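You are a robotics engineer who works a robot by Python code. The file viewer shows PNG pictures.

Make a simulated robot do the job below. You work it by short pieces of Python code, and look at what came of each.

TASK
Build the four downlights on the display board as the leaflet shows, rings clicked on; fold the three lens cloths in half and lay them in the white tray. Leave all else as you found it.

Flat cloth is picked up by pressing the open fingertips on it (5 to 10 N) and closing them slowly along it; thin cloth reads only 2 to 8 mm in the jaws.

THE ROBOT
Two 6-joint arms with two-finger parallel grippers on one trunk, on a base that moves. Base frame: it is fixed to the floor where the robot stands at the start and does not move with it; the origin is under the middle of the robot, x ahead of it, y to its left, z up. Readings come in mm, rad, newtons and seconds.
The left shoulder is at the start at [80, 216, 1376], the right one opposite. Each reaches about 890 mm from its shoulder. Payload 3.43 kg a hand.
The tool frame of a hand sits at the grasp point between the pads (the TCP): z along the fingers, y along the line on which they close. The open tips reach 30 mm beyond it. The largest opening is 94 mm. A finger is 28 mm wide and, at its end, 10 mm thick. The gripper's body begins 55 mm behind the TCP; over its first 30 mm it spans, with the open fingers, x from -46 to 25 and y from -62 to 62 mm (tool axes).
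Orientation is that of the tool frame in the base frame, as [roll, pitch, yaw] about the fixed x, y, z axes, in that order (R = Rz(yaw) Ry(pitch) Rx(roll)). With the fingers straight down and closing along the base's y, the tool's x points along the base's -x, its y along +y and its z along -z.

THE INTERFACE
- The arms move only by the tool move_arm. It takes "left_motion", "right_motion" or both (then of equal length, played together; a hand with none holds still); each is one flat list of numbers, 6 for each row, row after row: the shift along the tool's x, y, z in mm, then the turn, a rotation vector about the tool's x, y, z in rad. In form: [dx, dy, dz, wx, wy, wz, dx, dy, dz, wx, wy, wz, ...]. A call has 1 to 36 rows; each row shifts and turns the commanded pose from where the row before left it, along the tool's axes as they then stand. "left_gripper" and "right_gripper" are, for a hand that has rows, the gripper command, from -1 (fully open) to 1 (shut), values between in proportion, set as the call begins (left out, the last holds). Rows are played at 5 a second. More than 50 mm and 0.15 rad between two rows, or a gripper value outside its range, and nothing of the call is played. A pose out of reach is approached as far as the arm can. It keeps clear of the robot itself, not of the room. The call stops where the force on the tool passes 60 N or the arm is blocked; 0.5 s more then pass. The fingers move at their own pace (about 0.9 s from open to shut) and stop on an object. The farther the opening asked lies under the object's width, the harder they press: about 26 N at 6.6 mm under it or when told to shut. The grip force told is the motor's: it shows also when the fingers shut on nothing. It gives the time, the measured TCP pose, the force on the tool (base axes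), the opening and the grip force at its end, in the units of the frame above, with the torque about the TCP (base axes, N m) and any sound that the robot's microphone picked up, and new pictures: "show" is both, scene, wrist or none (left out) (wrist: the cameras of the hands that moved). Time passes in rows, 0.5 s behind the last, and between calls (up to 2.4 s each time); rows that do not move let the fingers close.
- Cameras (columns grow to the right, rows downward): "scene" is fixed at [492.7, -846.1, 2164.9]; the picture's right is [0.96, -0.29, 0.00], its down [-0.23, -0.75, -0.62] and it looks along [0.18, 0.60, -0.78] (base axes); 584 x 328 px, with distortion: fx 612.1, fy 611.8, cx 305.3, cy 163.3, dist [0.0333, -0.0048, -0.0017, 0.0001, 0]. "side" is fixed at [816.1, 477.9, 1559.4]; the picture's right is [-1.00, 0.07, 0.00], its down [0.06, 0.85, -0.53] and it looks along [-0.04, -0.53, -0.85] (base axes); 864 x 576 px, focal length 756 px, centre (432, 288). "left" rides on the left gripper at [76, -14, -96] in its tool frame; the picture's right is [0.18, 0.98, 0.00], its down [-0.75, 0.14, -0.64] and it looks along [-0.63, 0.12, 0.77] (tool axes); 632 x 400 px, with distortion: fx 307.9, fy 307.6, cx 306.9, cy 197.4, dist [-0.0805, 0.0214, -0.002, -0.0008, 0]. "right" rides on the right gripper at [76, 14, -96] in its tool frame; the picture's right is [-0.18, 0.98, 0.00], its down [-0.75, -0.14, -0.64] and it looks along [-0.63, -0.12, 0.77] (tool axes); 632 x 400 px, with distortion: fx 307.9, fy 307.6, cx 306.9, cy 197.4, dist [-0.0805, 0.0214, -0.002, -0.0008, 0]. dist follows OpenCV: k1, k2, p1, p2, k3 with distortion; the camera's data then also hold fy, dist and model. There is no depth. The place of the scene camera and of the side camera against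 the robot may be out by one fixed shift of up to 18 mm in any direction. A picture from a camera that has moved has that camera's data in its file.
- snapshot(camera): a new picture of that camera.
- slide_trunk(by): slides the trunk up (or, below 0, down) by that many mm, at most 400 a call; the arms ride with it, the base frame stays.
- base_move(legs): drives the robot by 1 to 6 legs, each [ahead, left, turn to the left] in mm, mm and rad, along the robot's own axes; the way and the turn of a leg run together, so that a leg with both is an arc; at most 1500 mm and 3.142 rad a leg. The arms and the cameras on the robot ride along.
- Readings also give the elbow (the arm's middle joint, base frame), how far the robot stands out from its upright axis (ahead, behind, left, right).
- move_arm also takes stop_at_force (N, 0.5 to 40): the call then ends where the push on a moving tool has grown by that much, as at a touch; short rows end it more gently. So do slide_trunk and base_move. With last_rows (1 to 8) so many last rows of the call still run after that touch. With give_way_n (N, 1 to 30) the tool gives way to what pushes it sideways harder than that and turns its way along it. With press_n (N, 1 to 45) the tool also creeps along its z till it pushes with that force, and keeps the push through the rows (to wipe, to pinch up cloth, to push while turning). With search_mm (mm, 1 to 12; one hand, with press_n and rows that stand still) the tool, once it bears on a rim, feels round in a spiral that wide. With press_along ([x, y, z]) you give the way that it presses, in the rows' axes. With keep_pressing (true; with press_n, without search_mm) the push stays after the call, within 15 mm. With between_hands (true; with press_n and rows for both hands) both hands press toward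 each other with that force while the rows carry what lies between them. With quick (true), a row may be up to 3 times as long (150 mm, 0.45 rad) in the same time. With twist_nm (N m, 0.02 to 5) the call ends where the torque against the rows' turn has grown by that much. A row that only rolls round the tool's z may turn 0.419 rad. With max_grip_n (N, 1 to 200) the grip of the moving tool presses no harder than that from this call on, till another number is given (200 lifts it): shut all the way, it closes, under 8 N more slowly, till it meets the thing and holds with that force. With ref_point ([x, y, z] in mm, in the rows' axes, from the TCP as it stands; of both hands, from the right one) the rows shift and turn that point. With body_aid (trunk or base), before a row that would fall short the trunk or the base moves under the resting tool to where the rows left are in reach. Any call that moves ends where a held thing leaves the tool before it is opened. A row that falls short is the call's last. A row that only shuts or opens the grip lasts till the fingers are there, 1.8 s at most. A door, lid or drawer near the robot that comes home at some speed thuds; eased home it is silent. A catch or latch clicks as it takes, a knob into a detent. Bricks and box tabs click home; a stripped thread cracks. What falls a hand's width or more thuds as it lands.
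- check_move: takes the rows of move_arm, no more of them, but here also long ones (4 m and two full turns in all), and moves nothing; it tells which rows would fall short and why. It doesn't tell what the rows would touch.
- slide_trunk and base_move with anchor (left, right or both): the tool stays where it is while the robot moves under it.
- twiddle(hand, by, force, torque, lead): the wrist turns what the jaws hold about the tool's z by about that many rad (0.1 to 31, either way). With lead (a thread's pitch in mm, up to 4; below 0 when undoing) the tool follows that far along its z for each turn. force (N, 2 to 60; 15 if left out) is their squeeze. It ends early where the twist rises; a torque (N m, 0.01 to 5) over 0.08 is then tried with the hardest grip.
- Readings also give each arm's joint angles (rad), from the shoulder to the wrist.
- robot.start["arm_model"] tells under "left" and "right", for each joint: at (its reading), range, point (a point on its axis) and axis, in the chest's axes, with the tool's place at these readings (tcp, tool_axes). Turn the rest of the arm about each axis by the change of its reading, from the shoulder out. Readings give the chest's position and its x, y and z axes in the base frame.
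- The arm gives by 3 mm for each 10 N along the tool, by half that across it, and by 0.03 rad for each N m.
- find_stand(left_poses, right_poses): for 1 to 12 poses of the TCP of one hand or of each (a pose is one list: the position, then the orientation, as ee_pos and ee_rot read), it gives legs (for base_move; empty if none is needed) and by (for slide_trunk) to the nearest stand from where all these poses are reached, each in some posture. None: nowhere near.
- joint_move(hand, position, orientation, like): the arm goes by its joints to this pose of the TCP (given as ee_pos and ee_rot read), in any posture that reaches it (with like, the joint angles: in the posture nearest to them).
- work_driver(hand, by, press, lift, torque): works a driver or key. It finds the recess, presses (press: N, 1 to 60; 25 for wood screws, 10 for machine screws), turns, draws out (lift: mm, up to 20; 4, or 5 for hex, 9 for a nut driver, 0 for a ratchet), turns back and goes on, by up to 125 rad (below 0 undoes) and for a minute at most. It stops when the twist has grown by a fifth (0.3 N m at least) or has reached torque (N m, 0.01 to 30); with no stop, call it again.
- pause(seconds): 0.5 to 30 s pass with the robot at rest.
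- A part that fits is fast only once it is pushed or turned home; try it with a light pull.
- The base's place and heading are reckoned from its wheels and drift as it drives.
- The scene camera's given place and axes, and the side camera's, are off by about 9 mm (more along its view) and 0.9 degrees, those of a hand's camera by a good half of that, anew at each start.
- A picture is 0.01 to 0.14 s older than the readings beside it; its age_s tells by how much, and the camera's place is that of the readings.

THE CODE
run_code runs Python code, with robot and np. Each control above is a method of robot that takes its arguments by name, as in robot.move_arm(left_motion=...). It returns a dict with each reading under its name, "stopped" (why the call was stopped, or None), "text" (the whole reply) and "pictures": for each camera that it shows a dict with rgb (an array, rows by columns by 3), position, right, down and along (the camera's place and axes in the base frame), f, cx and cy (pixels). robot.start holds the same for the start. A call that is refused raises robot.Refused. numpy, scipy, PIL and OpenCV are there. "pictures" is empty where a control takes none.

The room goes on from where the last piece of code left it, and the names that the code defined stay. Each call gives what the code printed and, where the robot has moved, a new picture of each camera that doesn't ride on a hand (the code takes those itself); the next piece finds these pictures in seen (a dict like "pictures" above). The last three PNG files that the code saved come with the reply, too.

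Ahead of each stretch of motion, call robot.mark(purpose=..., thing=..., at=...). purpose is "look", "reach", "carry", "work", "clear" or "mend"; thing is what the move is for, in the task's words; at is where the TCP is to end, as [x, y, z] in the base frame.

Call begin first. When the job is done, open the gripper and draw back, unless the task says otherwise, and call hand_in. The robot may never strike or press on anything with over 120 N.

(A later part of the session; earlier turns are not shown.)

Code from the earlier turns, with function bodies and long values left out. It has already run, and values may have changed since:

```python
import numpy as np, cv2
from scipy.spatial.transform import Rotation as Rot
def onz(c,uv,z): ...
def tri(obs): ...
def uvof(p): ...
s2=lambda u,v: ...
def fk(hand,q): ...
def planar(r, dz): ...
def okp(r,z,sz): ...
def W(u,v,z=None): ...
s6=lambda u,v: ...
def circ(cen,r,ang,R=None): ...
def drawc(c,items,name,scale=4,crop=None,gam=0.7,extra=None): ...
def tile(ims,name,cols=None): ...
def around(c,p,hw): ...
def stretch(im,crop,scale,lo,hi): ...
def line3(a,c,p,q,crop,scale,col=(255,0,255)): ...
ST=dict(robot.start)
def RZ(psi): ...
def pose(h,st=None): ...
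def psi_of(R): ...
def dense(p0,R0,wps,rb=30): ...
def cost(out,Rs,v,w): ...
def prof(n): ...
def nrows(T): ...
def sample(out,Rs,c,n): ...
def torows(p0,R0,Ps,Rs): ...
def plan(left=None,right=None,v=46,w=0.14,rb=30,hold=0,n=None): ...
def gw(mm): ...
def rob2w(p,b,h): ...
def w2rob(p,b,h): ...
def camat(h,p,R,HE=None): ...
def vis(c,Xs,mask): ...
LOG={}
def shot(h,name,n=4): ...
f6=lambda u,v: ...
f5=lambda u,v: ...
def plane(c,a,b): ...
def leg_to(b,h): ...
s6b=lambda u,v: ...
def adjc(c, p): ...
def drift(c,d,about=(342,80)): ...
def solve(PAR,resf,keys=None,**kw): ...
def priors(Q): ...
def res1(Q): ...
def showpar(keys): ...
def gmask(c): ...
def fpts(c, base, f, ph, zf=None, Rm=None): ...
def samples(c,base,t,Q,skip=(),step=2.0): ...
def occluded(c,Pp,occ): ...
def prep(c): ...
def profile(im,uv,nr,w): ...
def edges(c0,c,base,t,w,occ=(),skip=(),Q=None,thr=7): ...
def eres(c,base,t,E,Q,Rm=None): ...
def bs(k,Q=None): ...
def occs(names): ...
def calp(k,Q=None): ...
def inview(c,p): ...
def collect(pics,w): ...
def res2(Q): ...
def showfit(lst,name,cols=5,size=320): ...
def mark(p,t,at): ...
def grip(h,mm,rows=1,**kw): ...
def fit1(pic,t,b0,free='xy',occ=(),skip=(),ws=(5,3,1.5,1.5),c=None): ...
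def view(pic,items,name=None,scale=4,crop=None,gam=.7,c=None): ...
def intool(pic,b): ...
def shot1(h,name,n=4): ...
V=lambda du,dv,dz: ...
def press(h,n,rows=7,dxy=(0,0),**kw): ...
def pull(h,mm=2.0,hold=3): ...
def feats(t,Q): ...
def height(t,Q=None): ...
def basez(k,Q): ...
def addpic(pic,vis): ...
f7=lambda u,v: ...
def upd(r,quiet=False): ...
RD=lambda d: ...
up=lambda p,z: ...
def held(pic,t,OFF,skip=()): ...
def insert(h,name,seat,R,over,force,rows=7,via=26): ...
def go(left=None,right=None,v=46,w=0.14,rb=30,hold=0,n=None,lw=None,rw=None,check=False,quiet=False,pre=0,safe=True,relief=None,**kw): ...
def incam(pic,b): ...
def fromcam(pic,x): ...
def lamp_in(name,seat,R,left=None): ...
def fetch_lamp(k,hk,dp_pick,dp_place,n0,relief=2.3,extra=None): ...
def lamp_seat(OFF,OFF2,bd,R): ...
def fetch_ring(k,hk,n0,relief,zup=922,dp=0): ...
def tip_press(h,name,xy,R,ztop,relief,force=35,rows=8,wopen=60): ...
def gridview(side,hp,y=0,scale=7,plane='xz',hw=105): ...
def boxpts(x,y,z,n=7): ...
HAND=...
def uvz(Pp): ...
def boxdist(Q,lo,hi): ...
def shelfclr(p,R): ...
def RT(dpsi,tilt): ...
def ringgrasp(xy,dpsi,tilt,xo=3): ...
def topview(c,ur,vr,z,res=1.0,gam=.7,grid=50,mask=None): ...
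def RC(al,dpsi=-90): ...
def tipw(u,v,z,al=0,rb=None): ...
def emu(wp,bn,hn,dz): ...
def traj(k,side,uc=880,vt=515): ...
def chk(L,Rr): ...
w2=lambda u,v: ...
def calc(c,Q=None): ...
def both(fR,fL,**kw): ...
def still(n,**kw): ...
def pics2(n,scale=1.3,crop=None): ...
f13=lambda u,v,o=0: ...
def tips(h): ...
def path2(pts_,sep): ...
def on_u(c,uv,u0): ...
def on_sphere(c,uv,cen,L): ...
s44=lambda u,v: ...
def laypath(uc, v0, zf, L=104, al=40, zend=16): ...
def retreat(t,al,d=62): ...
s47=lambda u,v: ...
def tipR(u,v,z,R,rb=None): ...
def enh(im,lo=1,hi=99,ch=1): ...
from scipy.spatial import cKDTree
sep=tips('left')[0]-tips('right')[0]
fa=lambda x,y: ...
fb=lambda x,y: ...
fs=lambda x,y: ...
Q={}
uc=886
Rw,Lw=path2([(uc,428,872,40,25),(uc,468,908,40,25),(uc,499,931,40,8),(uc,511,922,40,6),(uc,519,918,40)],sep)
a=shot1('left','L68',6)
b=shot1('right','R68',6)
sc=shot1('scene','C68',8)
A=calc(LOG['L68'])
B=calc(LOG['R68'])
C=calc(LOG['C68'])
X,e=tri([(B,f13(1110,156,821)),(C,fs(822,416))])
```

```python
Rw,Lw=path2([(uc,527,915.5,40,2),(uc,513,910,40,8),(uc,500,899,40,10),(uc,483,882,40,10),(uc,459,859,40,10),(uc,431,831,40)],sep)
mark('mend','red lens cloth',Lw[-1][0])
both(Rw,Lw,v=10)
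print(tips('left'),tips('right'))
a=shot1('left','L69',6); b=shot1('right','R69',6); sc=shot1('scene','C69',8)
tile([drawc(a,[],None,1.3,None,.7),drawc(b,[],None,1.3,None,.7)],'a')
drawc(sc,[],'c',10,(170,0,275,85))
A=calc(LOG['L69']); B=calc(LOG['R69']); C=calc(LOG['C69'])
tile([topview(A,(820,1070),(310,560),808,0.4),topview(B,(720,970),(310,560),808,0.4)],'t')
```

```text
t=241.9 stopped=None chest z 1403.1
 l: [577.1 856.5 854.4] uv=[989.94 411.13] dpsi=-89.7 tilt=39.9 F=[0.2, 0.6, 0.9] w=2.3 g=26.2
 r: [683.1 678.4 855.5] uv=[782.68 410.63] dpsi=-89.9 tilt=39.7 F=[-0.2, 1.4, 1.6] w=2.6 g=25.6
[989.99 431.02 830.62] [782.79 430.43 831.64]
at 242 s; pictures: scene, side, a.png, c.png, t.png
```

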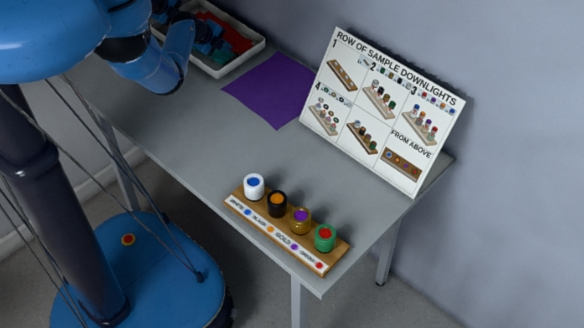

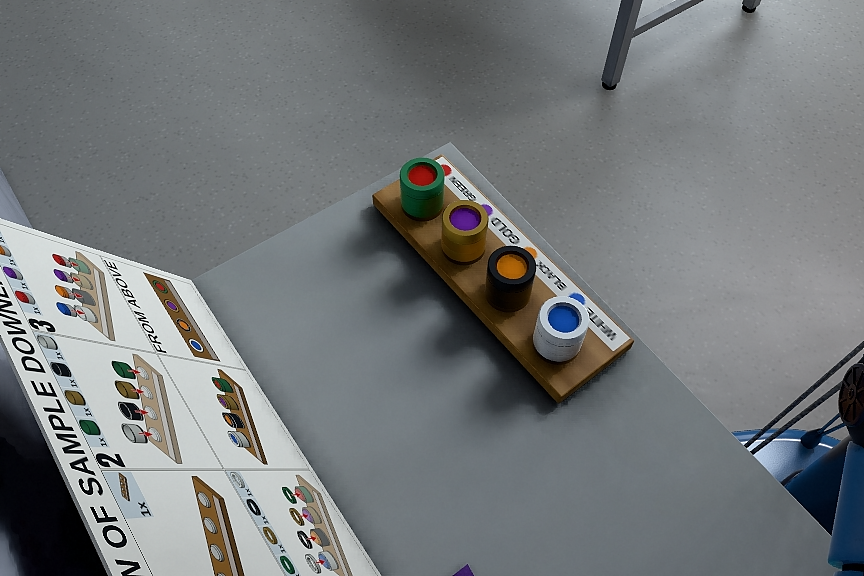

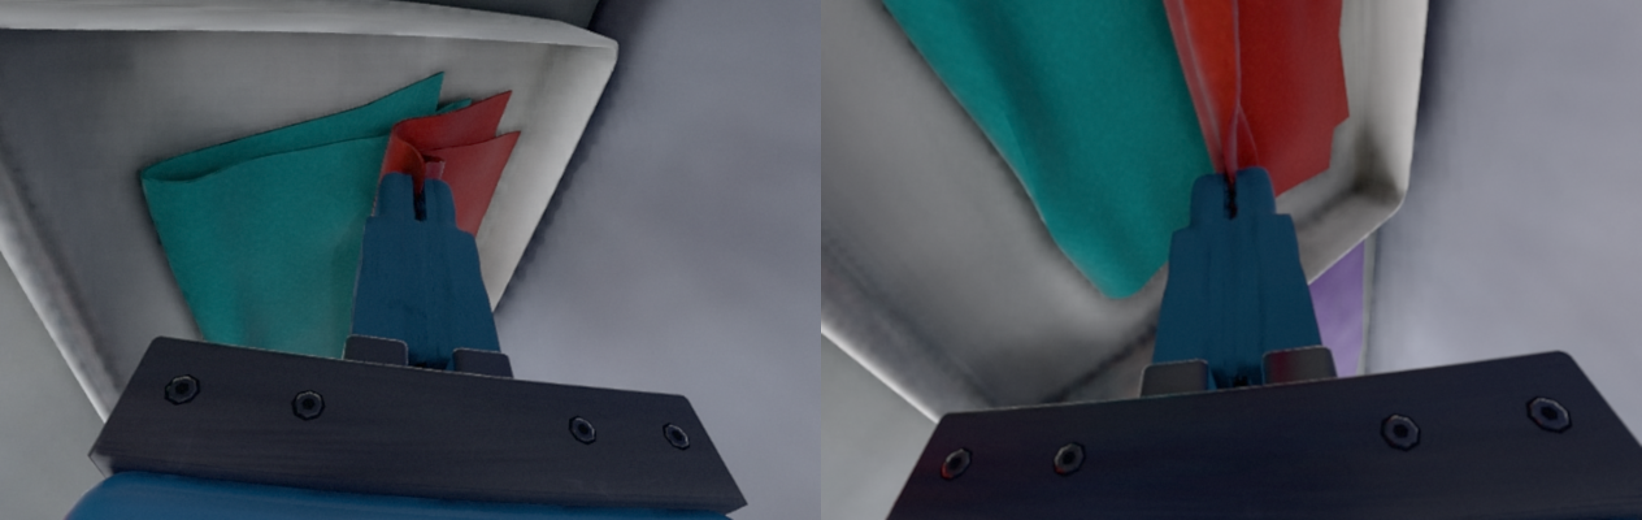

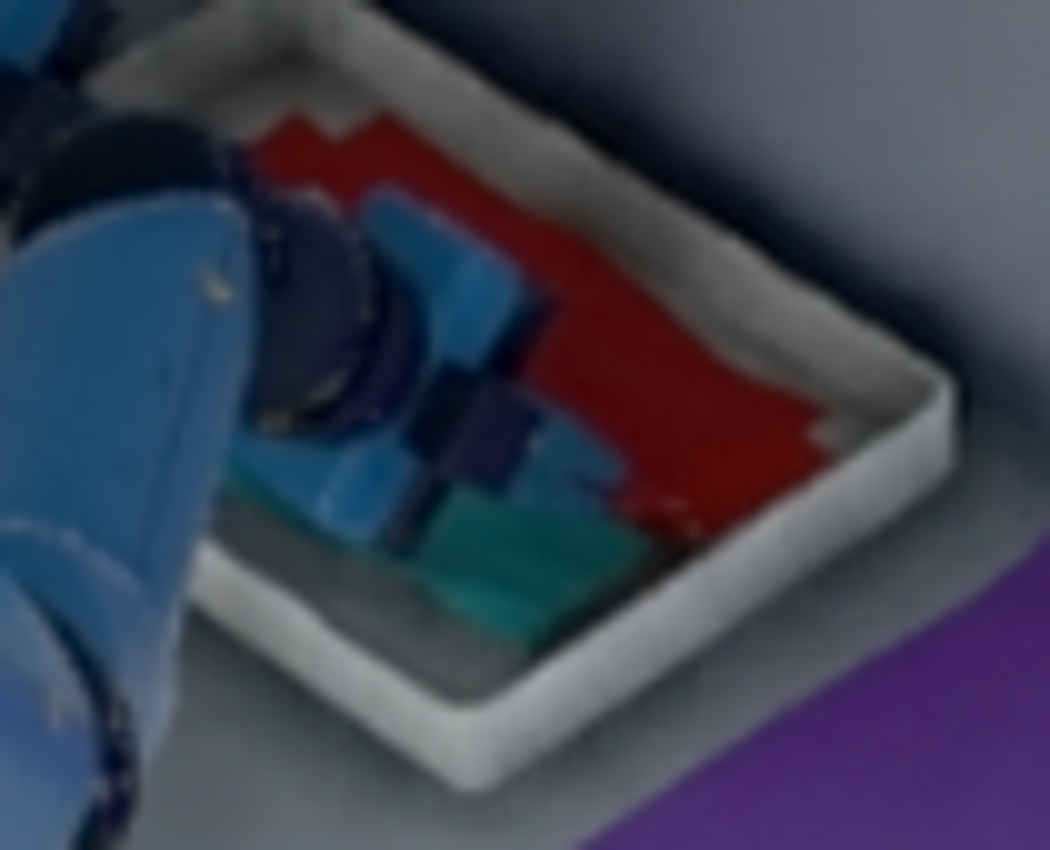

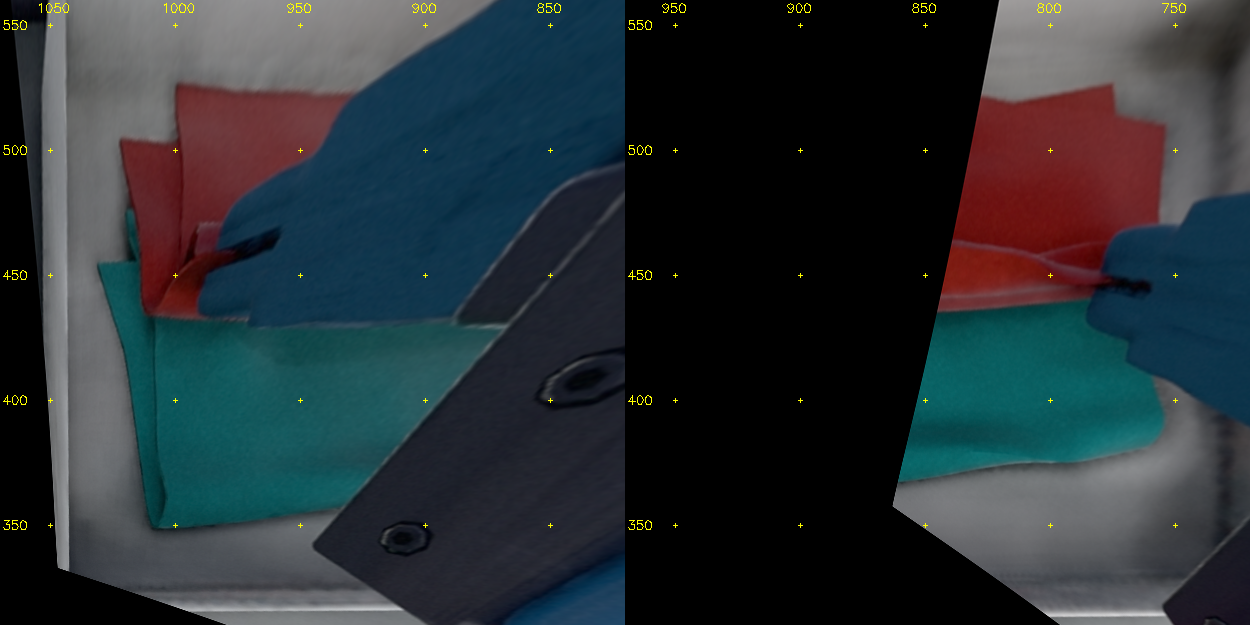

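```python
tl,tr=tips('left'),tips('right')
Rw,Lw=retreat(tr,40),retreat(tl,40)
mark('clear','red lens cloth',Lw[-1][0])
both(Rw,Lw,v=14,pre=3,lw=20,rw=20)
print(tips('left'),tips('right'))
a=shot1('left','L70',6); b=shot1('right','R70',6); sc=shot1('scene','C70',8)
tile([drawc(a,[],None,1.3,None,.7),drawc(b,[],None,1.3,None,.7)],'a')
drawc(sc,[],'c',10,(170,0,275,85))
A=calc(LOG['L70']); B=calc(LOG['R70']); C=calc(LOG['C70'])
tile([topview(A,(820,1070),(310,560),808,0.4),topview(B,(720,970),(310,560),808,0.4)],'t')
```

```text
t=244.9 stopped=None chest z 1403.1
 l: [542.5 835.4 901.7] uv=[989.6  370.61] dpsi=-90.2 tilt=40.2 F=[0.2, -0.5, 1.9] w=20.5 g=0.0
 r: [648.6 658.2 902.6] uv=[783.06 370.66] dpsi=-89.9 tilt=40.0 F=[1.8, 1.4, 1.0] w=19.5 g=0.0
[989.66 390.62 878.02] [783.03 390.59 878.86]
at 245 s; pictures: scene, side, a.png, c.png, t.png
```

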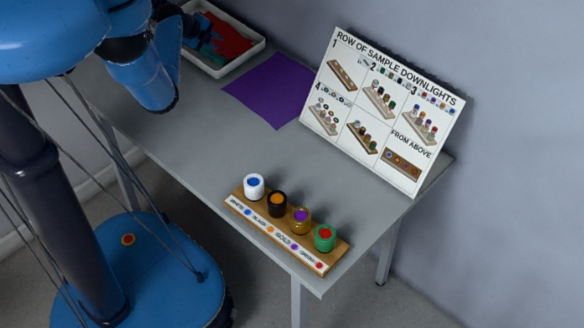

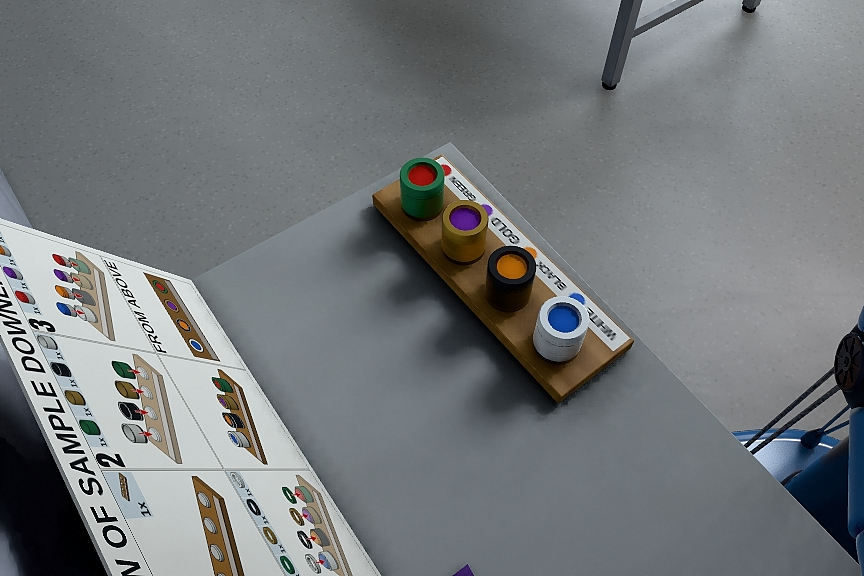

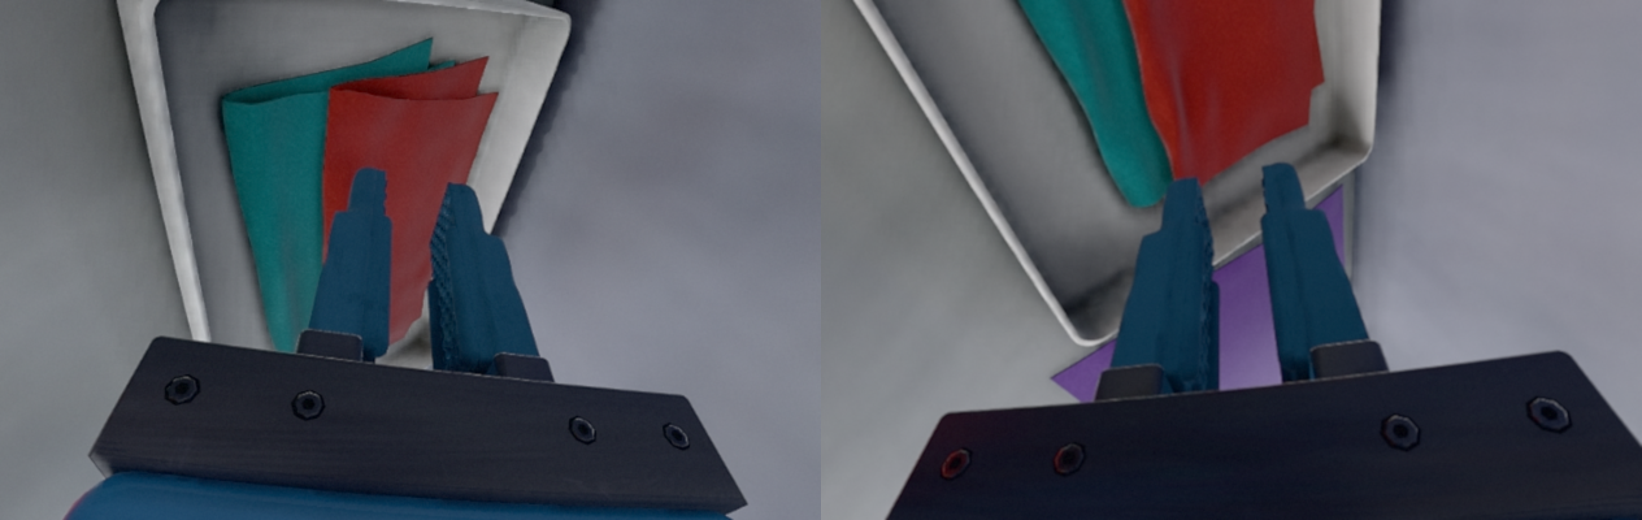

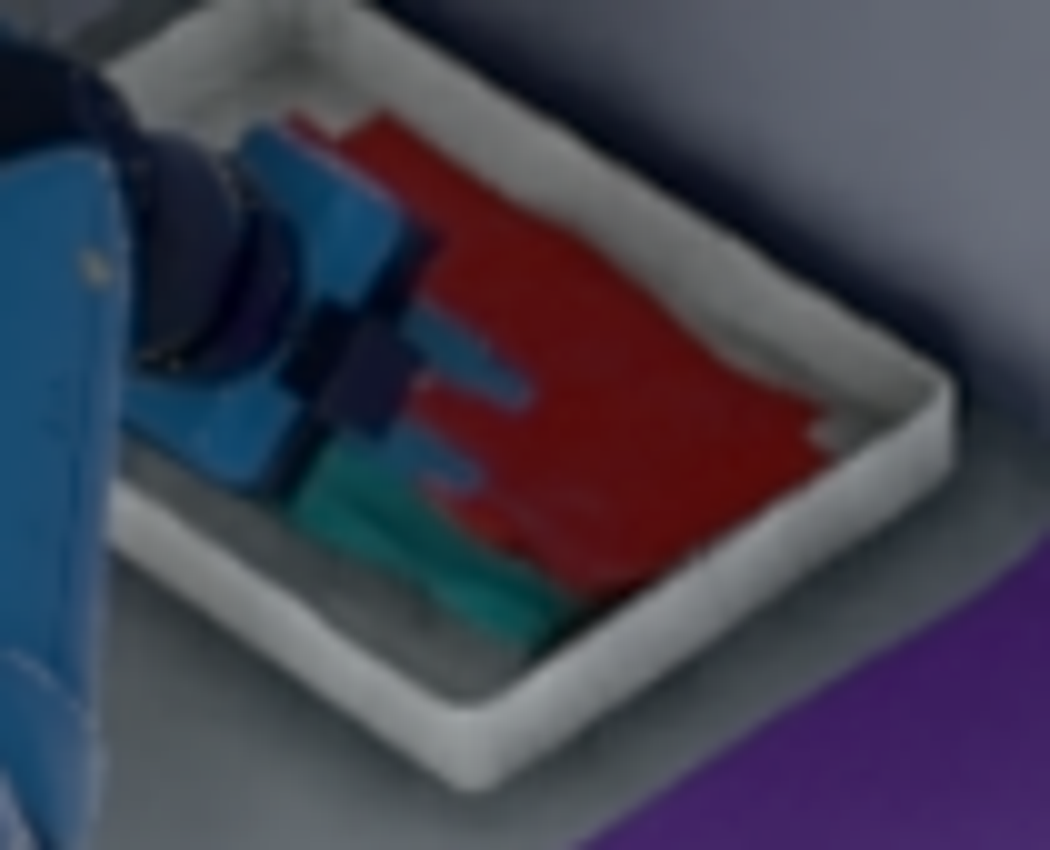

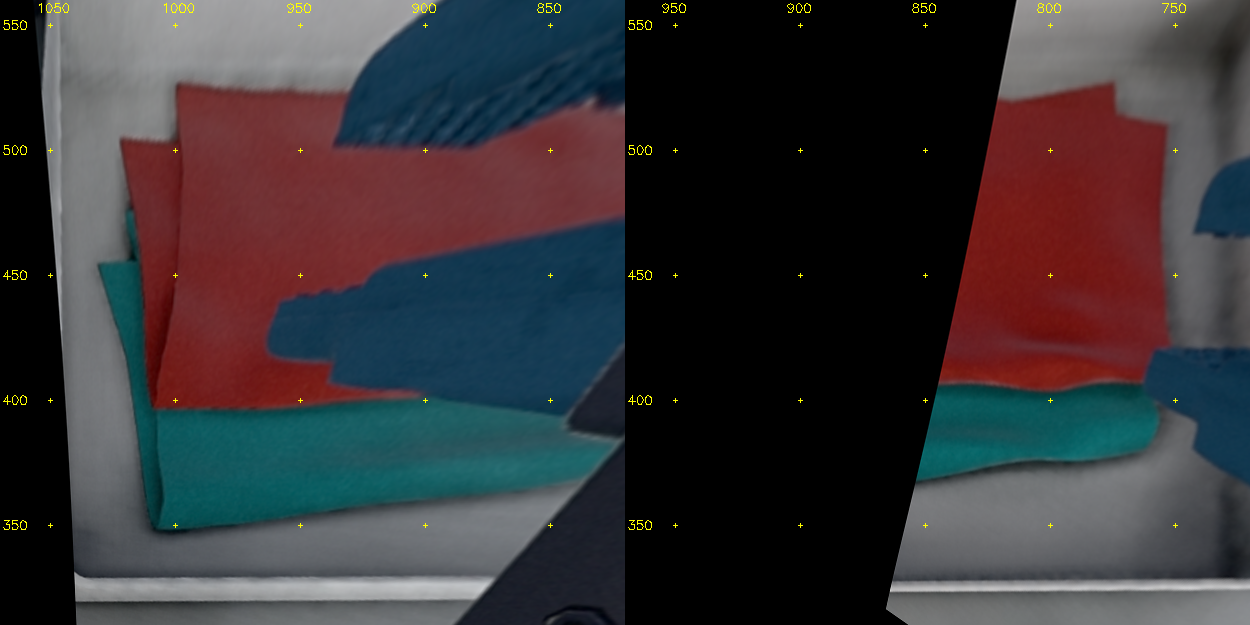

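```python
ks=[k for k in LOG if k[0] in 'LR' and k[1:].isdigit() and 36<=int(k[1:])<=47]
for k in ks:
    c=LOG[k]; print(k,np.round(uvof(c['position'])),round(c['position'][2]))
```

```text
R36 [324.  36.] 1020
R37 [324.  11.] 994
R38 [325.  10.] 1004
L40 [741. 133.] 1035
R40 [531. 164.] 1035
L41 [738. 133.] 927
R41 [529. 162.] 928
L42 [737. 132.] 928
R42 [529. 161.] 928
L43 [737. 134.] 970
R43 [529. 163.] 969
L44 [1066.  404.] 1045
R44 [859. 425.] 1064
L45 [1067.  296.] 905
R45 [859. 319.] 924
L46 [1067.  290.] 919
R46 [860. 329.] 935
L47 [1067.  257.] 971
R47 [859. 296.] 987
at 245 s; pictures: none, as the robot has not moved
```

```python
ims=[]
for n in(41,42):
    ims+=[topview(calc(LOG['L%d'%n]),(560,720),(-10,300),801,0.45),topview(calc(LOG['R%d'%n]),(400,560),(-10,300),801,0.45)]
tile(ims,'t')
ims=[topview(calc(LOG['L43']),(560,720),(-10,300),801,0.45),topview(calc(LOG['R43']),(400,560),(-10,300),801,0.45),topview(calc(LOG['L64']),(840,1000),(-10,300),801,0.45),topview(calc(LOG['R64']),(680,840),(-10,300),801,0.45)]
tile(ims,'u')
```

```text
at 245 s; pictures: t.png, u.png
```

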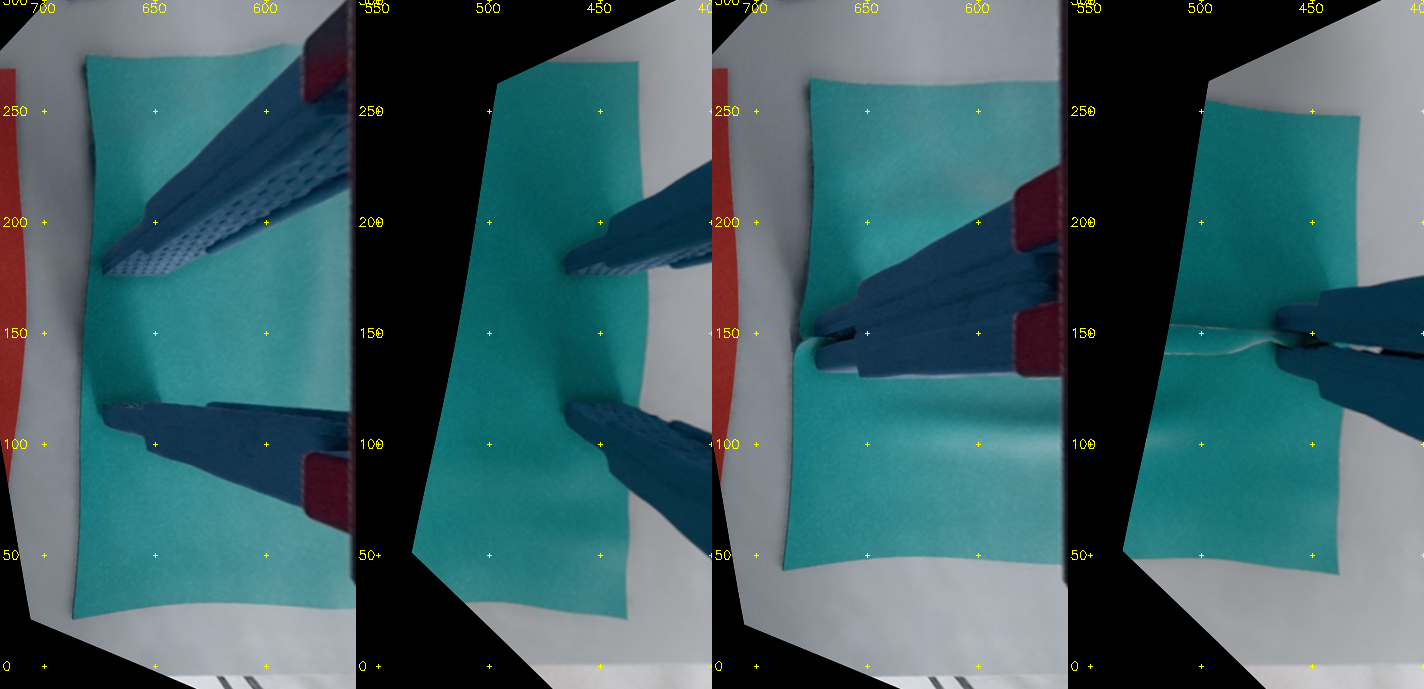

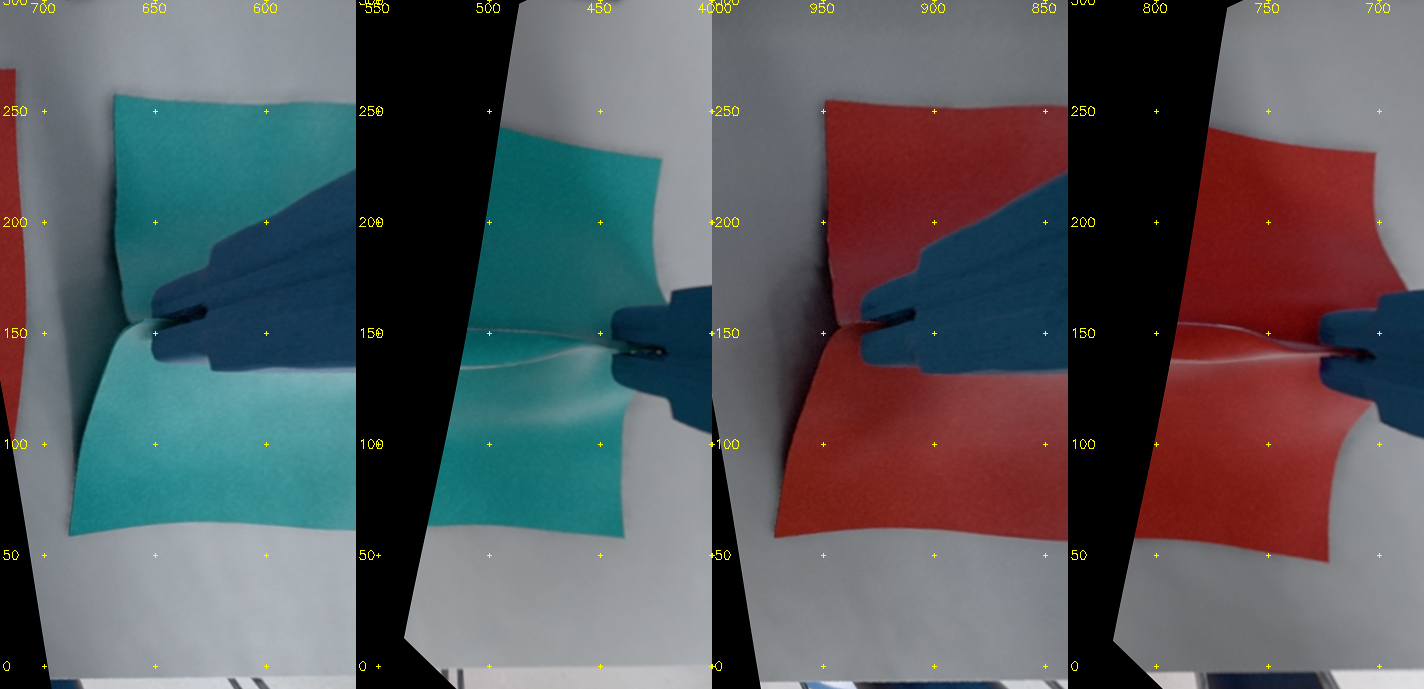

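```python
ur,vr,ul,vl=479,422,664,437
Rw=[tipw(640,395,892,20,70),tipw(515,418,872,2,25),tipw(ur,vr,850,0)]
Lw=[tipw(835,400,895,20,70),tipw(703,432,876,2,25),tipw(ul,vl,850,0)]
both(Rw,Lw,check=True)
both(Rw+[tipw(ur,vr,797)],Lw+[tipw(ul,vl,797)],check=True)
# leaflet as points
zz,uu=np.meshgrid(np.linspace(803,1071,60),np.linspace(1,421,85)); LF=np.c_[uu.ravel(),378+0.587*(zz.ravel()-803),zz.ravel()]
T_=cKDTree(LF)
p0,R0=pose('right'); out,Rs=dense(p0,R0,Rw+[tipw(ur,vr,800)],30); Rs_=[r if isinstance(r,np.ndarray) else r.as_matrix() for r in Rs]
print('leaflet clearance',min(T_.query(uvz(p+HAND@R.T))[0].min() for p,R in zip(out,Rs_)), HAND.min(0),HAND.max(0))
C=calc(LOG['C70']); tile([topview(C,(380,760),(270,580),801,0.5)],'t')
```

```text
{'left_motion': 9, 'right_motion': 9} every row is in reach
{'left_motion': 11, 'right_motion': 11} every row is in reach
leaflet clearance 11.000908836336308 [ -47.  -62. -245.] [103.  62. -42.]
at 245 s; pictures: scene, side, t.png
```

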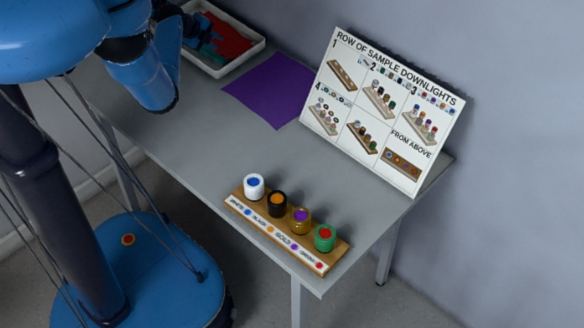

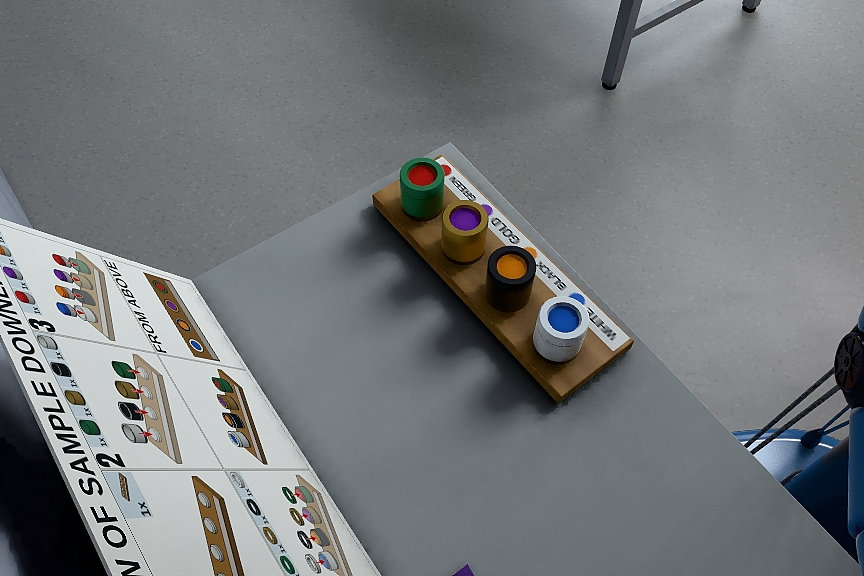

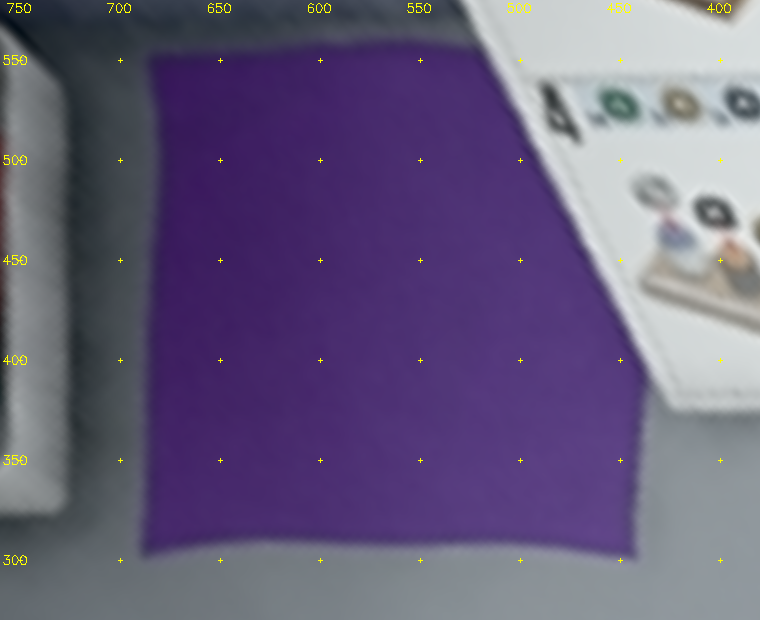

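```python
Rw=[tipw(640,395,892,20,70),tipw(530,418,876,3,25),tipw(490,vr,855,0)]
Lw=[tipw(835,400,895,20,70),tipw(715,432,880,3,25),tipw(673,vl,855,0)]
mark('reach','purple lens cloth',tipw(ul,vl,801)[0])
both(Rw,Lw,v=36,lw=52,rw=52)
print(tips('left'),tips('right'))
pics2(71)
A=calc(LOG['L71']); B=calc(LOG['R71'])
tile([topview(A,(560,740),(270,580),801,0.45),topview(B,(380,560),(270,580),801,0.45)],'t')
```

```text
t=247.6 stopped=None chest z 1403.1
 l: [762.6 597.7 887.5] uv=[672.61 437.41] dpsi=-89.9 tilt=0.3 F=[0.6, -0.9, -2.2] w=52.5 g=0.0
 r: [842.3 432.1 885.4] uv=[489.58 420.76] dpsi=-90.3 tilt=0.4 F=[-1.7, 0.9, 0.6] w=51.5 g=0.1
[672.52 437.3  856.5 ] [489.8  420.78 854.4 ]
at 248 s; pictures: scene, side, a.png, t.png
```

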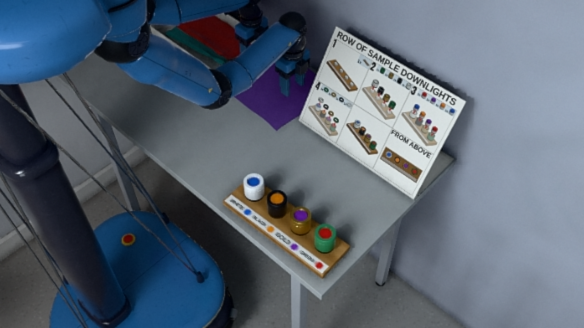

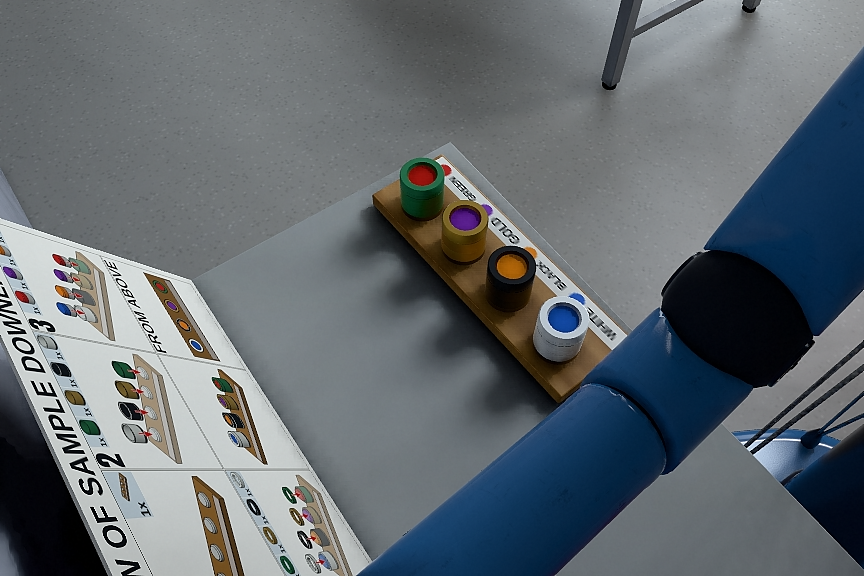

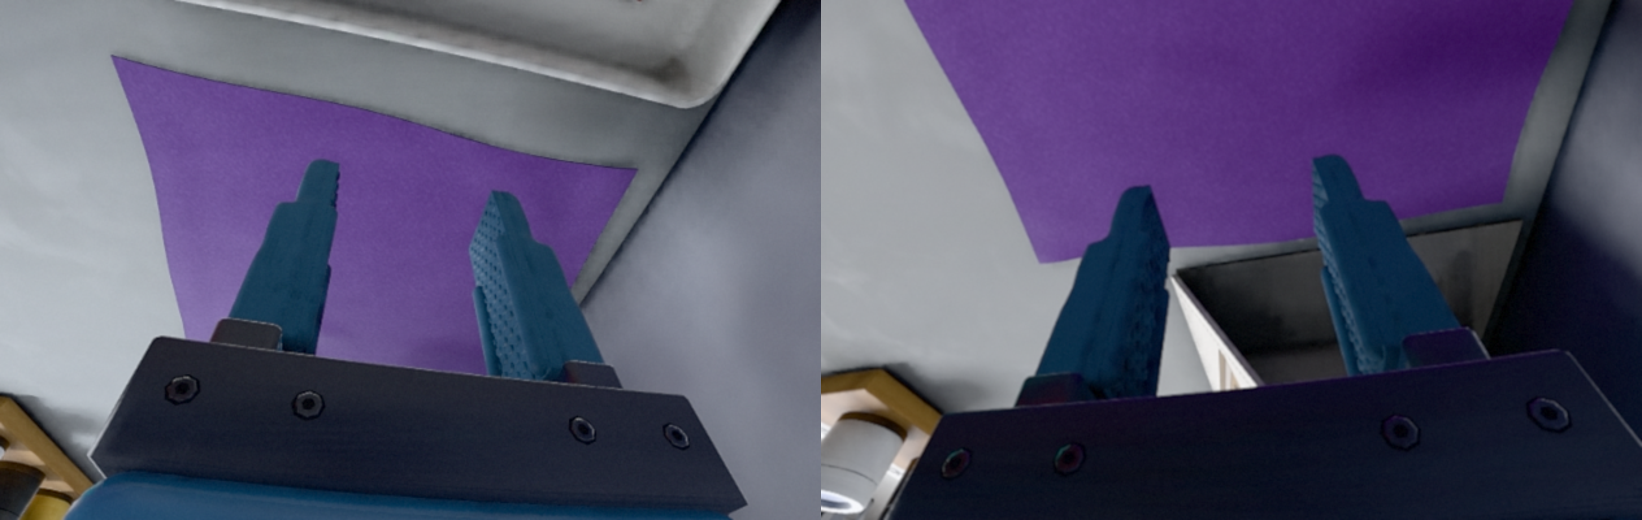

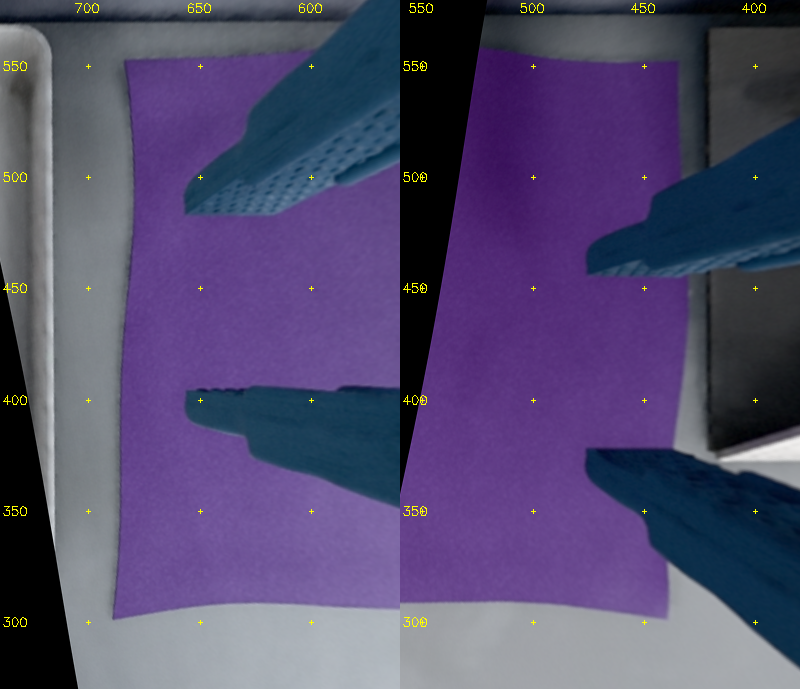

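```python
both([tipw(481,423.5,830,0,12),tipw(479.5,423.5,805.5)],[tipw(665,438,830,0,12),tipw(663,438,805.5)],v=18)
still(5,press_n=7); still(3,press_n=8)
print(tips('left'),tips('right'))
for h in('left','right'): print(h,ST[h+'_ft_torque'], np.round(np.degrees(Rot.from_matrix(RC(0).T@pose(h)[1]).as_rotvec()),2))
pics2(72)
```

```text
t=249.0 stopped=None chest z 1403.1
 l: [768.5 590.5 836.8] uv=[663.4  438.78] dpsi=-89.9 tilt=0.1 F=[0.2, 0.3, 0.3] w=52.5 g=0.0
 r: [850.2 425.2 836.1] uv=[479.61 424.  ] dpsi=-89.9 tilt=0.3 F=[1.1, -0.5, 2.4] w=51.5 g=0.1
t=250.0 stopped=None chest z 1403.2
 l: [767.  589.8 832. ] uv=[663.57 437.13] dpsi=-89.9 tilt=0.2 F=[0.7, -1.1, 0.8] w=52.5 g=0.0
 r: [850.5 425.3 833.4] uv=[479.54 424.31] dpsi=-89.9 tilt=0.2 F=[1.0, -0.6, 2.2] w=51.5 g=0.0
  left hand out of reach, approached as far as the arm can: row 3 (row 3: the arm is stretched; short by 0.0 mm and 0.0 rad)
t=250.7 stopped=None chest z 1403.2
 l: [766.7 589.6 831.6] uv=[663.55 436.77] dpsi=-89.9 tilt=0.3 F=[1.6, -0.2, 3.0] w=52.1 g=0.0
 r: [850.1 424.9 831.7] uv=[479.4  423.76] dpsi=-89.9 tilt=0.2 F=[0.3, -2.0, 3.0] w=51.5 g=0.1
  left hand out of reach, approached as far as the arm can: row 1 (row 1: the arm is stretched; short by 0.0 mm and 0.0 rad)
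[663.62 436.94 800.6 ] [479.31 423.71 800.7 ]
left [0.11, -0.09, 0.15] [-0.32  0.11 -0.11]
right [0.02, 0.14, -0.17] [ 0.09 -0.17 -0.11]
at 251 s; pictures: scene, side, a.png
```

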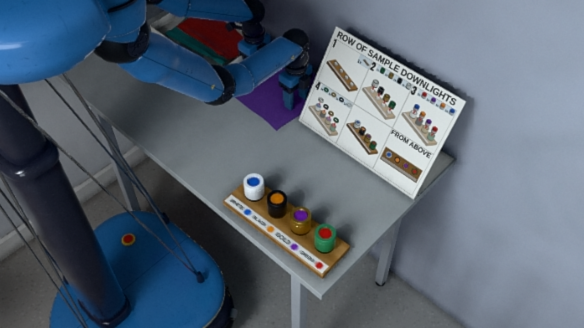

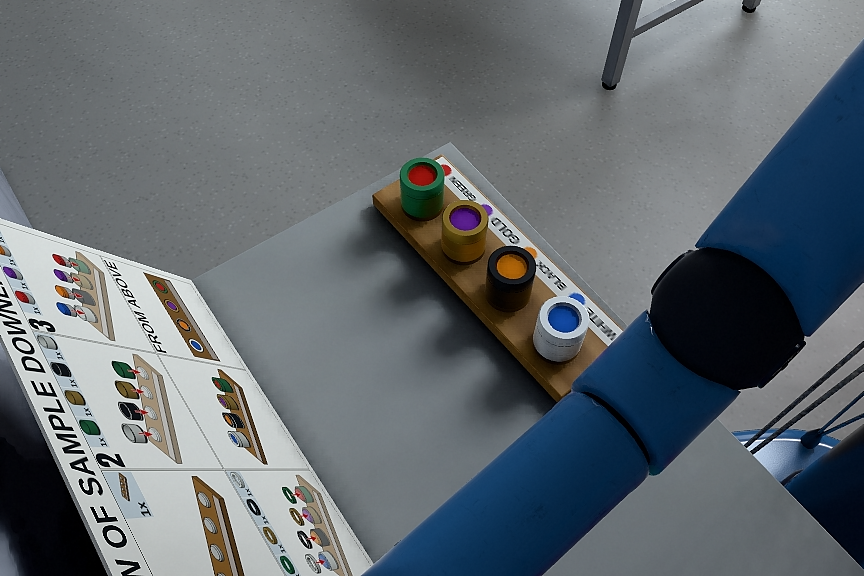

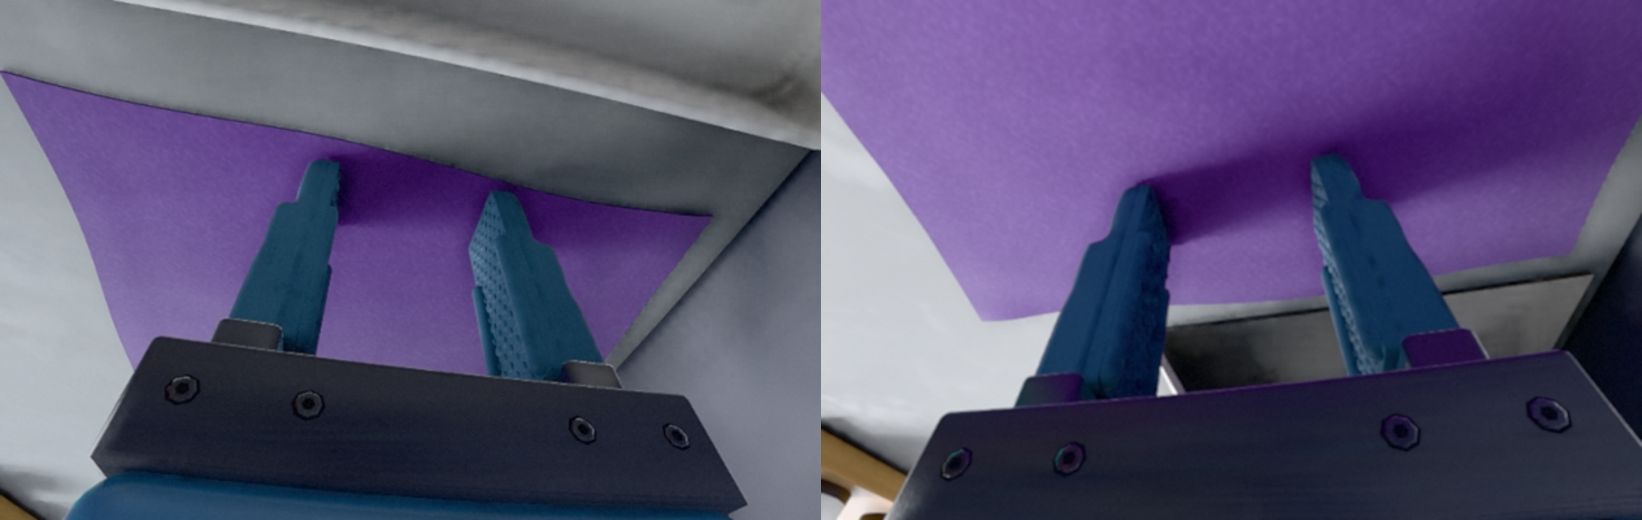

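```python
r=upd(robot.slide_trunk(by=-30,anchor='both'))
still(4,press_n=8)
print(tips('left'),tips('right'))
for h in('left','right'): print(h,ST[h+'_ft_torque'], np.round(np.degrees(Rot.from_matrix(RC(0).T@pose(h)[1]).as_rotvec()),2))
pics2(73)
```

```text
t=252.9 stopped=None chest z 1372.4
 l: [767.  589.7 831.4] uv=[663.49 437.08] dpsi=-89.9 tilt=0.2 F=[-0.2, -1.2, 4.9] w=52.1 g=0.1
 r: [849.7 424.8 831.9] uv=[479.52 423.36] dpsi=-89.9 tilt=0.2 F=[0.3, -1.6, 0.8] w=51.5 g=0.0
t=253.9 stopped=None chest z 1372.8
 l: [767.  589.7 831.4] uv=[663.49 437.08] dpsi=-89.9 tilt=0.3 F=[-0.9, -0.7, 7.5] w=52.1 g=0.0
 r: [849.8 424.8 831.5] uv=[479.47 423.45] dpsi=-89.9 tilt=0.2 F=[-0.2, -2.6, 8.8] w=51.5 g=0.6
[663.61 437.19 800.4 ] [479.38 423.5  800.5 ]
left [0.04, -0.01, 0.12] [-0.21  0.23 -0.11]
right [0.08, 0.27, -0.08] [-0.09 -0.17 -0.11]
at 254 s; pictures: scene, side, a.png
```

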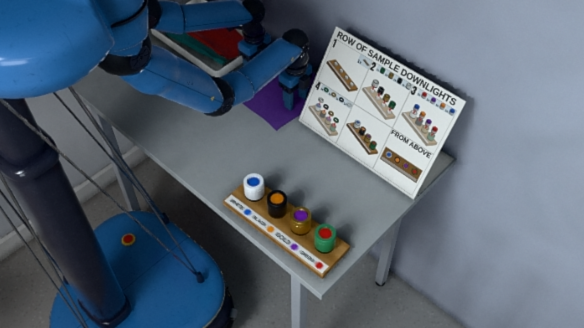

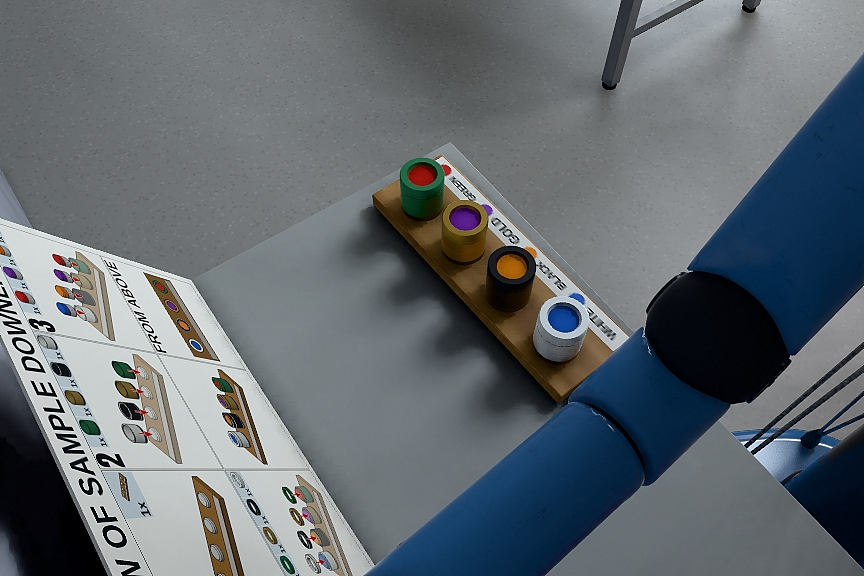

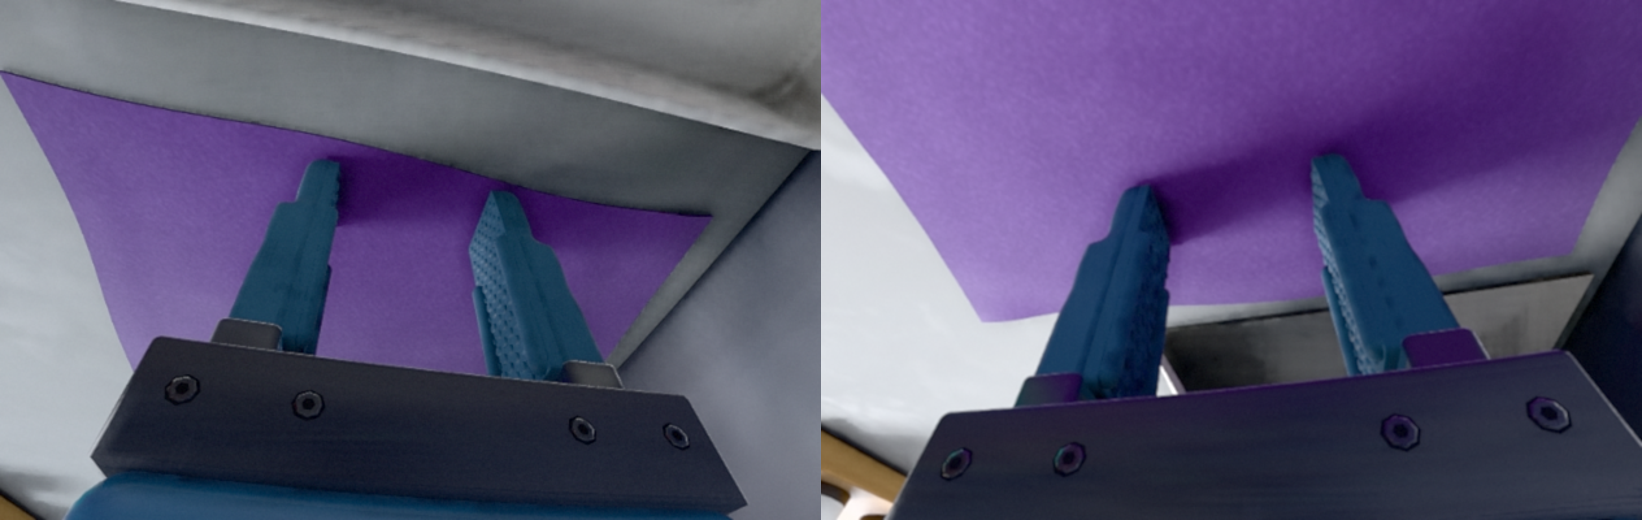

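```python
still(8,press_n=8,left_gripper=1,right_gripper=1,max_grip_n=25)
print(tips('left'),tips('right'))
pics2(74)
A=calc(LOG['L74']); B=calc(LOG['R74'])
tile([topview(A,(560,740),(270,580),801,0.45),topview(B,(380,560),(270,580),801,0.45)],'t')
```

```text
t=260.6 stopped=None chest z 1372.7
 l: [767.4 589.7 831.5] uv=[663.28 437.42] dpsi=-90.0 tilt=0.7 F=[1.1, -0.8, 7.7] w=5.0 g=3.8
 r: [849.3 425.2 831.6] uv=[480.07 423.22] dpsi=-89.8 tilt=0.3 F=[-1.1, -2.2, 8.8] w=3.0 g=4.4
[663.22 437.81 800.5 ] [480.07 423.4  800.6 ]
at 261 s; pictures: scene, side, a.png, t.png
```

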